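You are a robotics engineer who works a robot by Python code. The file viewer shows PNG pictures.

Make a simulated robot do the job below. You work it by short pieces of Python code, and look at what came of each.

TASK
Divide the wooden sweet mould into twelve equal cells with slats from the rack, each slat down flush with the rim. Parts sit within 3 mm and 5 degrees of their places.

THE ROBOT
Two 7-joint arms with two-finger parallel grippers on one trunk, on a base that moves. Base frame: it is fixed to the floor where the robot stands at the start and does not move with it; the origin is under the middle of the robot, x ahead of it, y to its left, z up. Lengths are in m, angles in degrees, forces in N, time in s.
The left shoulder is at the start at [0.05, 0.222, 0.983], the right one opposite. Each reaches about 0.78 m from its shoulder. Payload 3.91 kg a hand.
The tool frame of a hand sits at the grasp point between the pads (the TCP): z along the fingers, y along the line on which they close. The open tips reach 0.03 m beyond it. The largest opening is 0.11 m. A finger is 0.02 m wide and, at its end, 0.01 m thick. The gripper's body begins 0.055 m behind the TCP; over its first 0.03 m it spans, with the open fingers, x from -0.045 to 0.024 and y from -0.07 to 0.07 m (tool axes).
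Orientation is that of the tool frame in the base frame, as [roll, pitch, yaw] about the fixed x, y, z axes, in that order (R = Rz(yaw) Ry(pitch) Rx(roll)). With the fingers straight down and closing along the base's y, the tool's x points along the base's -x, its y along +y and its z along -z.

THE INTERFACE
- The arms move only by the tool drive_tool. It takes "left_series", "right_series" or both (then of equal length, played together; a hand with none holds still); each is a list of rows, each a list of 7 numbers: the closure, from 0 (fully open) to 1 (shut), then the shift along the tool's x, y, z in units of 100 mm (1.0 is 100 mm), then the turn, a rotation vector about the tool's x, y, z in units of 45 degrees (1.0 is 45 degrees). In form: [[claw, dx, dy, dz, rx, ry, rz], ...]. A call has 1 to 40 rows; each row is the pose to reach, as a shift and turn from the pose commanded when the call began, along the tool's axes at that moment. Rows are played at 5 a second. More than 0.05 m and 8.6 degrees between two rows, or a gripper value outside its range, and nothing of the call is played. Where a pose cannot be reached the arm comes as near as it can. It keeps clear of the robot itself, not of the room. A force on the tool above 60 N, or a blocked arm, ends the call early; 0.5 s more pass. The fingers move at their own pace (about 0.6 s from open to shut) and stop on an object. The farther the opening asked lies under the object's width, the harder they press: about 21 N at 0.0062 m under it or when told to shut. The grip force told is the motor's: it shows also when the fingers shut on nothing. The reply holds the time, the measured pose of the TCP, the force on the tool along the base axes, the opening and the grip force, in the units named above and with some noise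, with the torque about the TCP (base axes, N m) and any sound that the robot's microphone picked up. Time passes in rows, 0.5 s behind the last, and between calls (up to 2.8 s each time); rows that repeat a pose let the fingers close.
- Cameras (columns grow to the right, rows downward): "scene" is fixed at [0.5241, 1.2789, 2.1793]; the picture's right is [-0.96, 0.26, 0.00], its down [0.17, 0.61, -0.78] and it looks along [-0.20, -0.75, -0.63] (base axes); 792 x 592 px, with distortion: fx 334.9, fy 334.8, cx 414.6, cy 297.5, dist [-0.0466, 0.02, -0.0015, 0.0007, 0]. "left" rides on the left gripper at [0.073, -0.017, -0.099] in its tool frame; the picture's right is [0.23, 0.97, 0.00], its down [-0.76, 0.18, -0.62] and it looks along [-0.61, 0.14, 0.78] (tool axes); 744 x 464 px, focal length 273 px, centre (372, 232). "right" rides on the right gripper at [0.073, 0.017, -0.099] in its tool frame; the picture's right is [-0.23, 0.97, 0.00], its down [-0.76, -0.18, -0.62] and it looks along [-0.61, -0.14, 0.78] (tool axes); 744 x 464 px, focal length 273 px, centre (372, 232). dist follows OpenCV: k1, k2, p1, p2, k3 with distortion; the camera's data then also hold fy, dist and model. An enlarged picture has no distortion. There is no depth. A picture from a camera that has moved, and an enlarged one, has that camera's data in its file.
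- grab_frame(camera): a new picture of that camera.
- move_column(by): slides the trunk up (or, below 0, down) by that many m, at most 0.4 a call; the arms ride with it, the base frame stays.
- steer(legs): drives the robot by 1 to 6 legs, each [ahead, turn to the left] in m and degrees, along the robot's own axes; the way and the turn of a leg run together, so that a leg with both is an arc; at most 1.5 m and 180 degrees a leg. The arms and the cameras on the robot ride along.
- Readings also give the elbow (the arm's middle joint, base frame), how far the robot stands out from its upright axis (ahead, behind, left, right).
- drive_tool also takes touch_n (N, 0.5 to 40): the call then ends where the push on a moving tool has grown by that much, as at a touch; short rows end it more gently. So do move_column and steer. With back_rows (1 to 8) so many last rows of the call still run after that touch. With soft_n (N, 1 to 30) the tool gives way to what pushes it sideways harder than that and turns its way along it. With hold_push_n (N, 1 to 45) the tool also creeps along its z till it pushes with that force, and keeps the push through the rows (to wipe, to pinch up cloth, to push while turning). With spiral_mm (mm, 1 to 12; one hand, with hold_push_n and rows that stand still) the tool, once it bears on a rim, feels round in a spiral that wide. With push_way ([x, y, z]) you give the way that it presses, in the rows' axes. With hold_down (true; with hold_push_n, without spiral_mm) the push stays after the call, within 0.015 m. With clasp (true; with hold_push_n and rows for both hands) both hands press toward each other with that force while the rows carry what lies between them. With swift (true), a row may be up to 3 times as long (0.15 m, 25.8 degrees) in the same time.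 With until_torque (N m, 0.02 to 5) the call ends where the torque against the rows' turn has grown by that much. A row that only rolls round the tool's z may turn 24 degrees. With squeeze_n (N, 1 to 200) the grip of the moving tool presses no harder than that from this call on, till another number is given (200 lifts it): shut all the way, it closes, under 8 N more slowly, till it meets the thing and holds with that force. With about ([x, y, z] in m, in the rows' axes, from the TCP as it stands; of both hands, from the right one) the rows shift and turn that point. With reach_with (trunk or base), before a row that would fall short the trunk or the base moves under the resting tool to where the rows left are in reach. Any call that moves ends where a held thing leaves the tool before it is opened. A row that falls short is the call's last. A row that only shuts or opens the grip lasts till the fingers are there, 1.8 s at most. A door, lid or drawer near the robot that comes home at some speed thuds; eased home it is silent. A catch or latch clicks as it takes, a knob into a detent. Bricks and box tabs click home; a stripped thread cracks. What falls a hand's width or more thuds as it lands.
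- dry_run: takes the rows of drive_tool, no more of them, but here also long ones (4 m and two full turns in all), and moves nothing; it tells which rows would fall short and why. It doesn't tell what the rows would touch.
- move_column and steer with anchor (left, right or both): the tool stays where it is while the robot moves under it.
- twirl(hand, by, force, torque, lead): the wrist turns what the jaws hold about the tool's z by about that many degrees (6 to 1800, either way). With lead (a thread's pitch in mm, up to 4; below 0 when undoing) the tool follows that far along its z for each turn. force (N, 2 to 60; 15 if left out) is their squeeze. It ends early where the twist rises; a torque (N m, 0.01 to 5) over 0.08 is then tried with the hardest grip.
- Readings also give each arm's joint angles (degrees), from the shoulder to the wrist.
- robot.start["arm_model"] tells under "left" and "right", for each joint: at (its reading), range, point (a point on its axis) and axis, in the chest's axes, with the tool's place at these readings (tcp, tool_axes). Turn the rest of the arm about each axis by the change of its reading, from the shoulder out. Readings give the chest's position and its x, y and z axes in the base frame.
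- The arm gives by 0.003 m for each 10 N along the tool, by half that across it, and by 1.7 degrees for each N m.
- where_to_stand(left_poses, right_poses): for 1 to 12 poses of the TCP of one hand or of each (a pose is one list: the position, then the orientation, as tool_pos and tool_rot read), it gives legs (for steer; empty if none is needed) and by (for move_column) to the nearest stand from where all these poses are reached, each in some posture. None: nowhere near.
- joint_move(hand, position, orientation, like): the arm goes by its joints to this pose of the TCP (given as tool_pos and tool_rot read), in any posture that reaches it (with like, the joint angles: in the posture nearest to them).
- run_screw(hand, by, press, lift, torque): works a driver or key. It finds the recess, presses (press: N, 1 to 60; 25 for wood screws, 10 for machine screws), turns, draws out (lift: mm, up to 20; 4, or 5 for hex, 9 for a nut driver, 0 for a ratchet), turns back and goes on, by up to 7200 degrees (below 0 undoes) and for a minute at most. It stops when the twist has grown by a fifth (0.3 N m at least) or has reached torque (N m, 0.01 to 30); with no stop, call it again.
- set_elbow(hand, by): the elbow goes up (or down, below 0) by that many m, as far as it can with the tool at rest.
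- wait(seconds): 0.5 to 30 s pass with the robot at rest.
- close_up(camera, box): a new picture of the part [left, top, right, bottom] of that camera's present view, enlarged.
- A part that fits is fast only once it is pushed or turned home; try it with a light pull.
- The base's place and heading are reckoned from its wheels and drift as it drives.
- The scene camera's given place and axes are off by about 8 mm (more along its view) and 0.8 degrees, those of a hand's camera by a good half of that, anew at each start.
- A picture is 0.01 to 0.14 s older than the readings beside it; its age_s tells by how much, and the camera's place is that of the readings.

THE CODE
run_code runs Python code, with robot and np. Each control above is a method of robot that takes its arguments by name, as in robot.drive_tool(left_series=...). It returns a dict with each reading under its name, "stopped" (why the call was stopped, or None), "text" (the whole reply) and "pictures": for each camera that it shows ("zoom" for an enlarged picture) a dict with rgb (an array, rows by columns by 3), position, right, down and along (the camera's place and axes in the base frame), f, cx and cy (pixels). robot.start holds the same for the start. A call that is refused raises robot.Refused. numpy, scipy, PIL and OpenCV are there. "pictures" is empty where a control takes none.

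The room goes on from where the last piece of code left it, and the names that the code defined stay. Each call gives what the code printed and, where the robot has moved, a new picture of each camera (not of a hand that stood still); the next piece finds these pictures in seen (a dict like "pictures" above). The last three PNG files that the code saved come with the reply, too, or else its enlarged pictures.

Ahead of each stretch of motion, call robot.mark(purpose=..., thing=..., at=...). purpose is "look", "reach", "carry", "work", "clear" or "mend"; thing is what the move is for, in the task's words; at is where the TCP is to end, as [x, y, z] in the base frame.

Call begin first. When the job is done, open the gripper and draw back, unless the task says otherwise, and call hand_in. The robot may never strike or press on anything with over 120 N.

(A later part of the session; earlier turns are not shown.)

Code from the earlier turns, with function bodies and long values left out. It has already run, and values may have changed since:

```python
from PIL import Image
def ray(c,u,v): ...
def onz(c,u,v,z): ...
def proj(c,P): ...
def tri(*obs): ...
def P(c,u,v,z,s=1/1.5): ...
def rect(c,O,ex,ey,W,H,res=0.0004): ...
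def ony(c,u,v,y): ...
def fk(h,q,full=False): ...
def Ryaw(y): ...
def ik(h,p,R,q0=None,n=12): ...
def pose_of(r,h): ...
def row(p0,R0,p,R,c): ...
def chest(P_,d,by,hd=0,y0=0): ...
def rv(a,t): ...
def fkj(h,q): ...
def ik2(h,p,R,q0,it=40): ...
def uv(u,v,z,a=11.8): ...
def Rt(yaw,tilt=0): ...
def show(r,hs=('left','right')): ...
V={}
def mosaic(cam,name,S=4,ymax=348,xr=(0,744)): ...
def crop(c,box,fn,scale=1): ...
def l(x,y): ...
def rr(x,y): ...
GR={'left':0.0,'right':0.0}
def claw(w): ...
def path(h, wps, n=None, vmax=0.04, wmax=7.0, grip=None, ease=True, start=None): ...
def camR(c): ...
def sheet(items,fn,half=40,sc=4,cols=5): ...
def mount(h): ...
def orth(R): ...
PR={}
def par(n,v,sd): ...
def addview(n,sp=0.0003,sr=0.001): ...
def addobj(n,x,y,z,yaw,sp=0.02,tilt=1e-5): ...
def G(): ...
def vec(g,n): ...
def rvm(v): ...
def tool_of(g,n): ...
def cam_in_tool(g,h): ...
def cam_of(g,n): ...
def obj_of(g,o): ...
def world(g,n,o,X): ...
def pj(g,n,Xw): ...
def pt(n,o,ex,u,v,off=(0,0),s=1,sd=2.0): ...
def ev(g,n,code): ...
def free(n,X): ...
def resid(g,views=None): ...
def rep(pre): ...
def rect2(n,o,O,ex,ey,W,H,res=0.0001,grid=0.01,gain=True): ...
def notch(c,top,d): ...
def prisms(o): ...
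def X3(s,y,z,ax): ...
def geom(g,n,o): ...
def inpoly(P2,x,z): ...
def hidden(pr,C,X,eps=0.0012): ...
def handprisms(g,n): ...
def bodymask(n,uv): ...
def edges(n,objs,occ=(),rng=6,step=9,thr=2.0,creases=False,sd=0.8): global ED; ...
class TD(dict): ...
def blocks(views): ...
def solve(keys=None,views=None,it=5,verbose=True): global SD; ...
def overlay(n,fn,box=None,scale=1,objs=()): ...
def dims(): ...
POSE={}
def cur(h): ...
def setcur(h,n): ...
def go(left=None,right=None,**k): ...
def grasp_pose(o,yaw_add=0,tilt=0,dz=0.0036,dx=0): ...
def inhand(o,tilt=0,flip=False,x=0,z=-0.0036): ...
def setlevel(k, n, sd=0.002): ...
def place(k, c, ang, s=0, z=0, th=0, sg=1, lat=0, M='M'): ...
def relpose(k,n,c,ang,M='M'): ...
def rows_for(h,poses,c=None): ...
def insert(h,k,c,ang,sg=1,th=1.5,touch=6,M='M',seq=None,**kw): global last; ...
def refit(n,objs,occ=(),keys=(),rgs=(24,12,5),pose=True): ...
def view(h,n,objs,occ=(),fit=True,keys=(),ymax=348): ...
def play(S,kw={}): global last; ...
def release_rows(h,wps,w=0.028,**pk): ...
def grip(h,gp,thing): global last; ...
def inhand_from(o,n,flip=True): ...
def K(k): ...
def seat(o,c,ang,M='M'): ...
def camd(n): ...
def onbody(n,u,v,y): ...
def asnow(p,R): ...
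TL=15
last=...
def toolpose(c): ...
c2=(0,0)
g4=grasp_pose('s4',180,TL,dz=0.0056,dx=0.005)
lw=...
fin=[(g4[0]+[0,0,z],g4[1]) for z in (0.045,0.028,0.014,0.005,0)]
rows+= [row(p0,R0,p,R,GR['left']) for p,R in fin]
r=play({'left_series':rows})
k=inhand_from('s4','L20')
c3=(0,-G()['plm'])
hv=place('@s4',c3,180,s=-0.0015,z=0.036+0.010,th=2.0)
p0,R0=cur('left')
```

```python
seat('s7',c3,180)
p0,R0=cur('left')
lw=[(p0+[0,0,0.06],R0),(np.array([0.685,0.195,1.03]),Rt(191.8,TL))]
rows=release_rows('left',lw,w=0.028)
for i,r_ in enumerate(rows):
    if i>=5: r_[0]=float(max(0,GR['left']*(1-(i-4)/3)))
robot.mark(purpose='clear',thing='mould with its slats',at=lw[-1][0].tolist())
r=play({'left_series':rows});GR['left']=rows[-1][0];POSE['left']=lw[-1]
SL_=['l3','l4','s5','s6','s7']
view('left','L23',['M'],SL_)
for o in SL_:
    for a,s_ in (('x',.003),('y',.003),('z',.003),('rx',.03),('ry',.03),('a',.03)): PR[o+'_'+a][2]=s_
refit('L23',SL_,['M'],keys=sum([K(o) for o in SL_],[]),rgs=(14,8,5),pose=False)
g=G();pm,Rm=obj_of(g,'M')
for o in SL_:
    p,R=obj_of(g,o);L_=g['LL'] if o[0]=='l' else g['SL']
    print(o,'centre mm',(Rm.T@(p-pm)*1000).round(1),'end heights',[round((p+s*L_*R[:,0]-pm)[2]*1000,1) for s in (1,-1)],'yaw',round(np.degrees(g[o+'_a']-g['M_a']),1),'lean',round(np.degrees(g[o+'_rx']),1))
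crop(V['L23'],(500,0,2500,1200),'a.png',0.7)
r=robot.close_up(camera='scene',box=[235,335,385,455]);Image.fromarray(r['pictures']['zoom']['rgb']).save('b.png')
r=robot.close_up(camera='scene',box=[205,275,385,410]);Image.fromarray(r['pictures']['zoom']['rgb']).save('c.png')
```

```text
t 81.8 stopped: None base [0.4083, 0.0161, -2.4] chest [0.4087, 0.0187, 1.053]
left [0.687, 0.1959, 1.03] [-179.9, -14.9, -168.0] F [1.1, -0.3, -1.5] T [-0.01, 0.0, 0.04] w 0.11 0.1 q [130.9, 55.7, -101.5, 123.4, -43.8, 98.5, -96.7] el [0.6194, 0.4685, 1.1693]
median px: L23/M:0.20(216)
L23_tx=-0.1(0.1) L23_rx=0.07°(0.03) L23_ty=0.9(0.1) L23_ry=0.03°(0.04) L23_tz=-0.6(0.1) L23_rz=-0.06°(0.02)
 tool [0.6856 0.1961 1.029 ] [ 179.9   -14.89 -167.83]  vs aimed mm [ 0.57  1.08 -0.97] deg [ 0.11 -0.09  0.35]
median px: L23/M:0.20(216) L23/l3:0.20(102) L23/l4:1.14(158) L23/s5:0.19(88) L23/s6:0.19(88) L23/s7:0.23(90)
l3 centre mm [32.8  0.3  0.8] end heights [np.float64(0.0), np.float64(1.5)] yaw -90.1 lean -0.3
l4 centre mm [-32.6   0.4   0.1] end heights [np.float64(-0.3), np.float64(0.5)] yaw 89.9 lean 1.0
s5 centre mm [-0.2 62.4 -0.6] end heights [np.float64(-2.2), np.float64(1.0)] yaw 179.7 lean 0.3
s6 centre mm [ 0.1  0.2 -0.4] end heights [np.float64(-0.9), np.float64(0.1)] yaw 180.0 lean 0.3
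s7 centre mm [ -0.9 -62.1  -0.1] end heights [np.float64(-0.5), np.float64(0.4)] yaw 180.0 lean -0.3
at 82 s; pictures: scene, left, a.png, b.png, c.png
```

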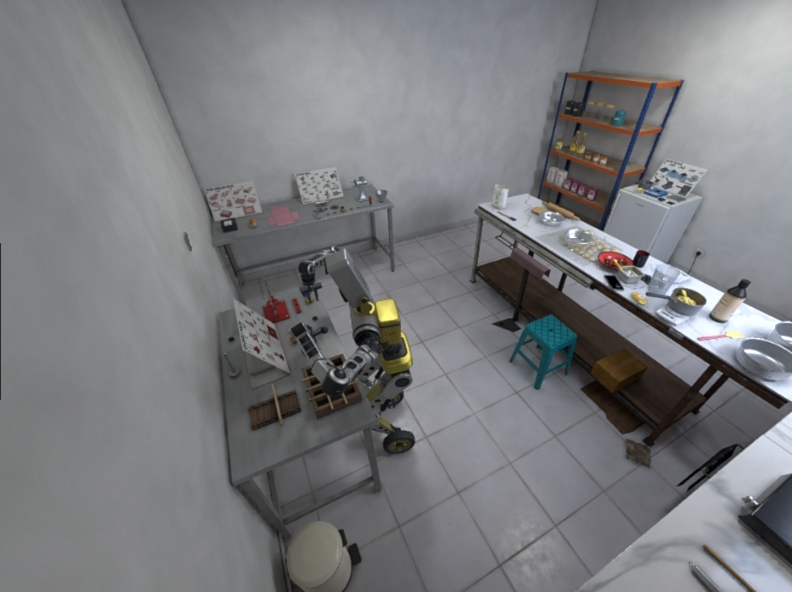

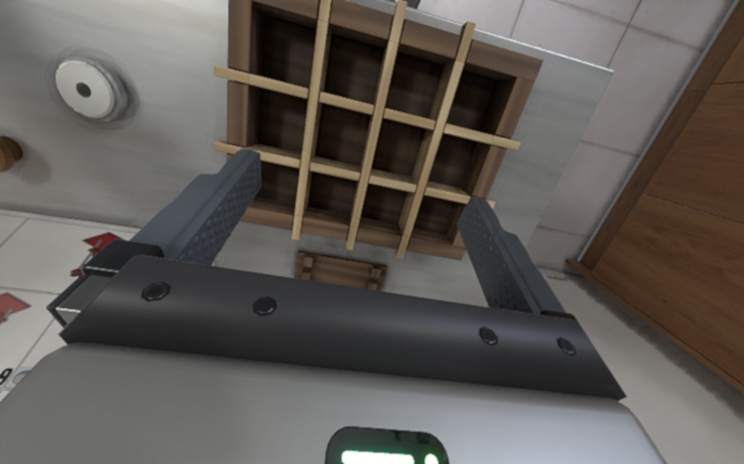

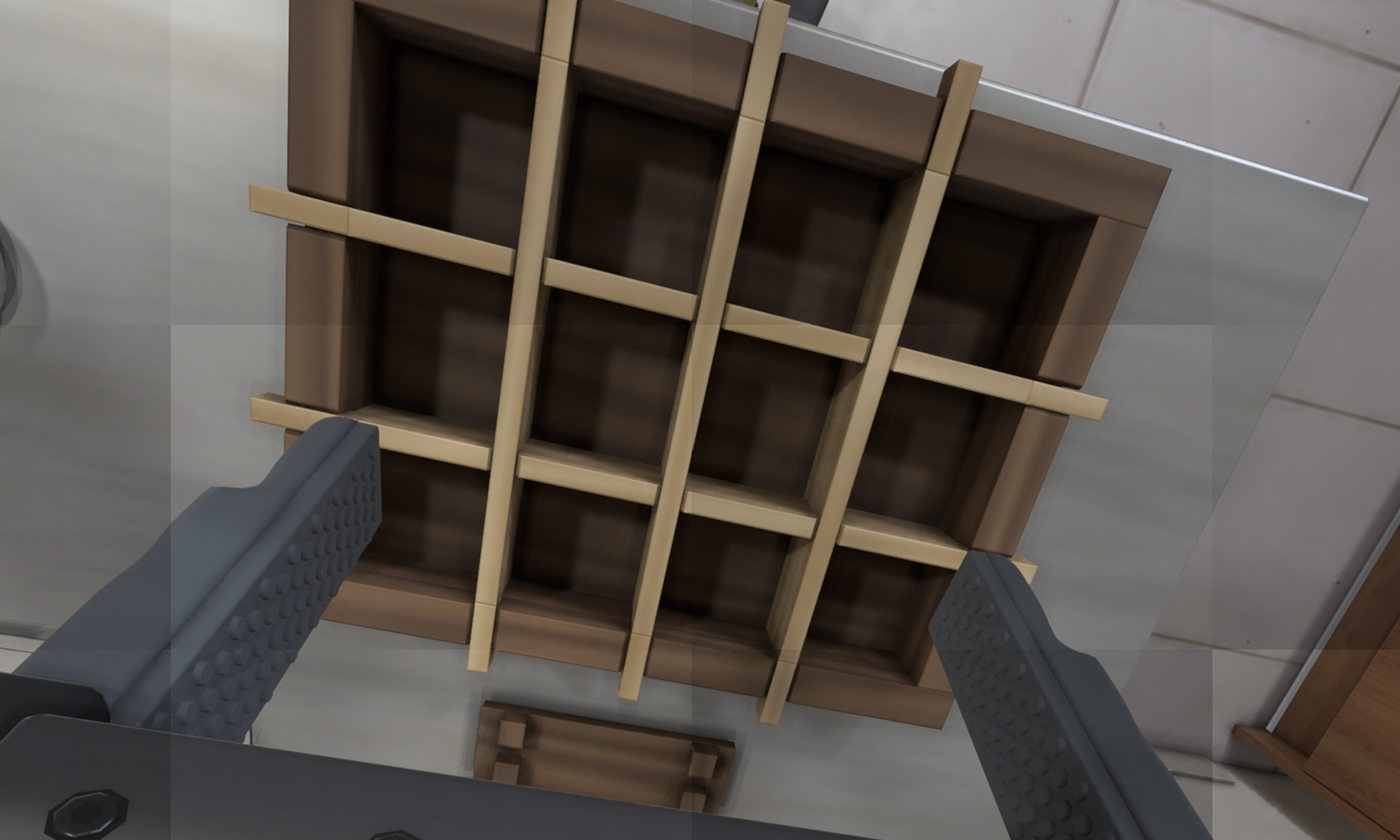

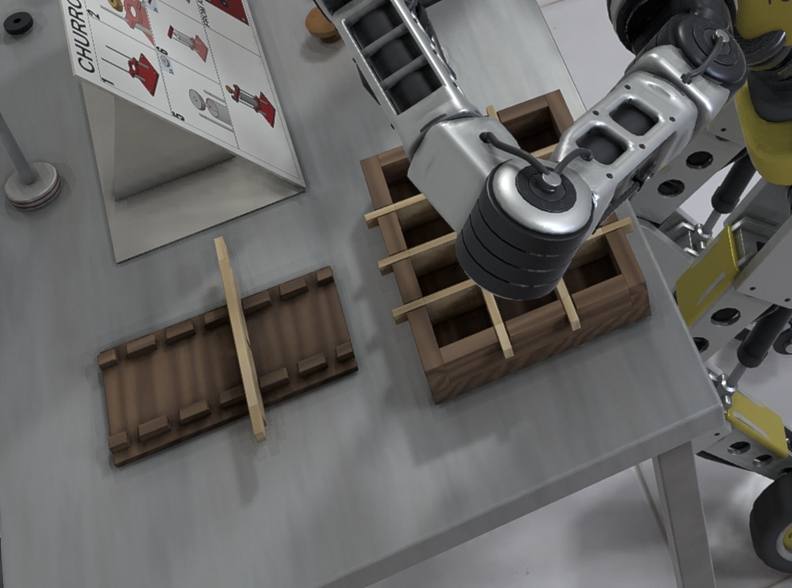

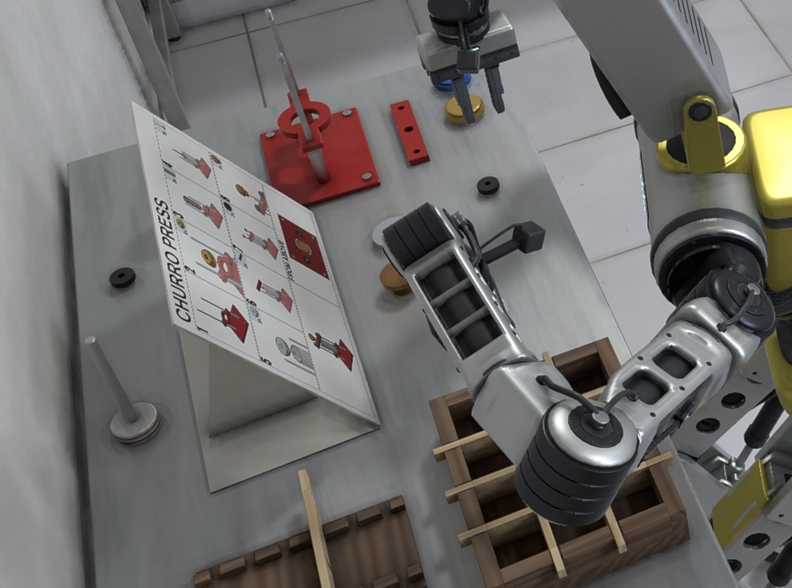

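```python
robot.mark(purpose='clear',thing='right hand',at=last['right_tool_pos'])
last=robot.drive_tool(right_series=[[0,0,0,0,0,0,0]]);show(last)
for rg in (6,4):
    edges('L22',['M']+SL_,rng=rg,step=14);edges('L23',['M']+SL_,rng=rg,step=14)
    solve(keys=sum([K(o) for o in SL_],[])+[n+'_'+a+b for n in ('L22','L23') for a in 'tr' for b in 'xyz'],views=['L22','L23'],it=4,verbose=False)
g=G();pm,Rm=obj_of(g,'M')
for o in SL_:
    p,R=obj_of(g,o);L_=g['LL'] if o[0]=='l' else g['SL']
    print(o,'centre mm',(Rm.T@(p-pm)*1000).round(1),'end heights',[float(round((p+s*L_*R[:,0]-pm)[2]*1000,1)) for s in (1,-1)],'yaw',round(np.degrees(g[o+'_a']-g['M_a']),1),'lean',round(np.degrees(g[o+'_rx']),1))
```

```text
t 82.8 stopped: None base [0.4083, 0.0161, -2.4] chest [0.4087, 0.0187, 1.0531]
left [0.6864, 0.1958, 1.0281] [179.9, -14.8, -168.1] F [0.2, 0.3, 0.8] T [0.02, -0.01, 0.01] w 0.11 0.0 q [130.8, 55.5, -101.6, 123.4, -43.9, 98.4, -96.6] el [0.6183, 0.4682, 1.1691]
right [0.7003, -0.2413, 1.0379] [179.9, -0.1, 106.7] F [0.3, 0.1, -0.5] T [0.01, -0.01, 0.03] w 0.1099 0.1 q [130.3, 65.6, -96.2, 124.8, -58.4, 104.9, -46.4] el [0.5477, -0.4747, 1.1436]
l3 centre mm [32.7  0.4  1. ] end heights [0.3, 1.7] yaw -90.2 lean -0.1
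l4 centre mm [-32.6   0.6  -0.1] end heights [-0.8, 0.6] yaw 89.9 lean 0.3
s5 centre mm [ 0.2 62.4 -0. ] end heights [-0.4, 0.3] yaw 179.8 lean 0.1
s6 centre mm [0.1 0.2 0.1] end heights [-0.1, 0.3] yaw 180.0 lean -0.1
s7 centre mm [ -0.3 -61.8   0.4] end heights [1.5, -0.6] yaw 179.9 lean 0.1
at 83 s; pictures: scene, right
```

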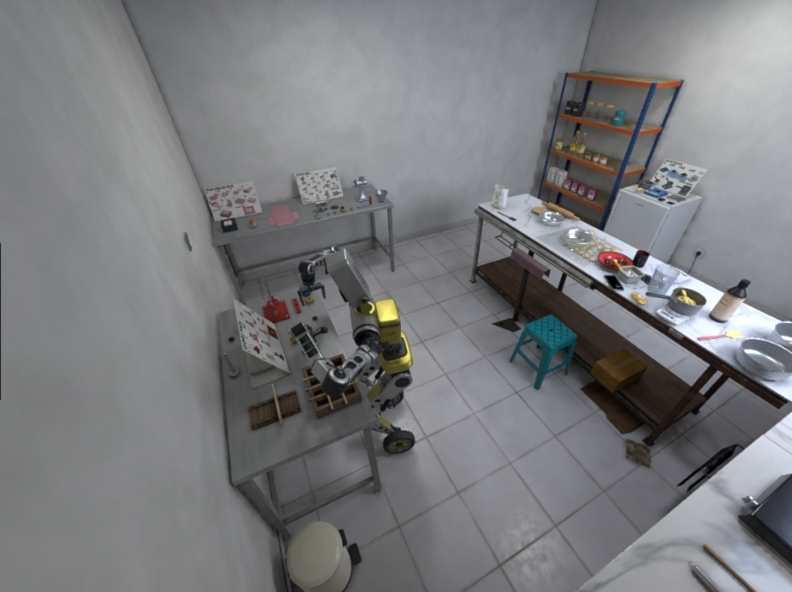

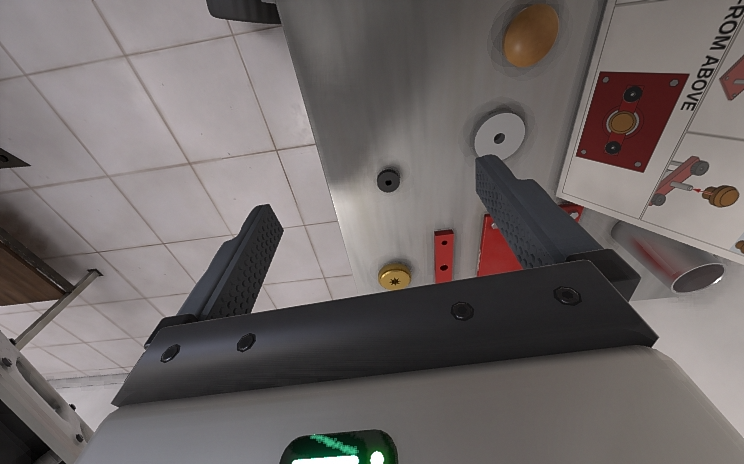

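Request:
hand_in()

```text
Handed in.
```

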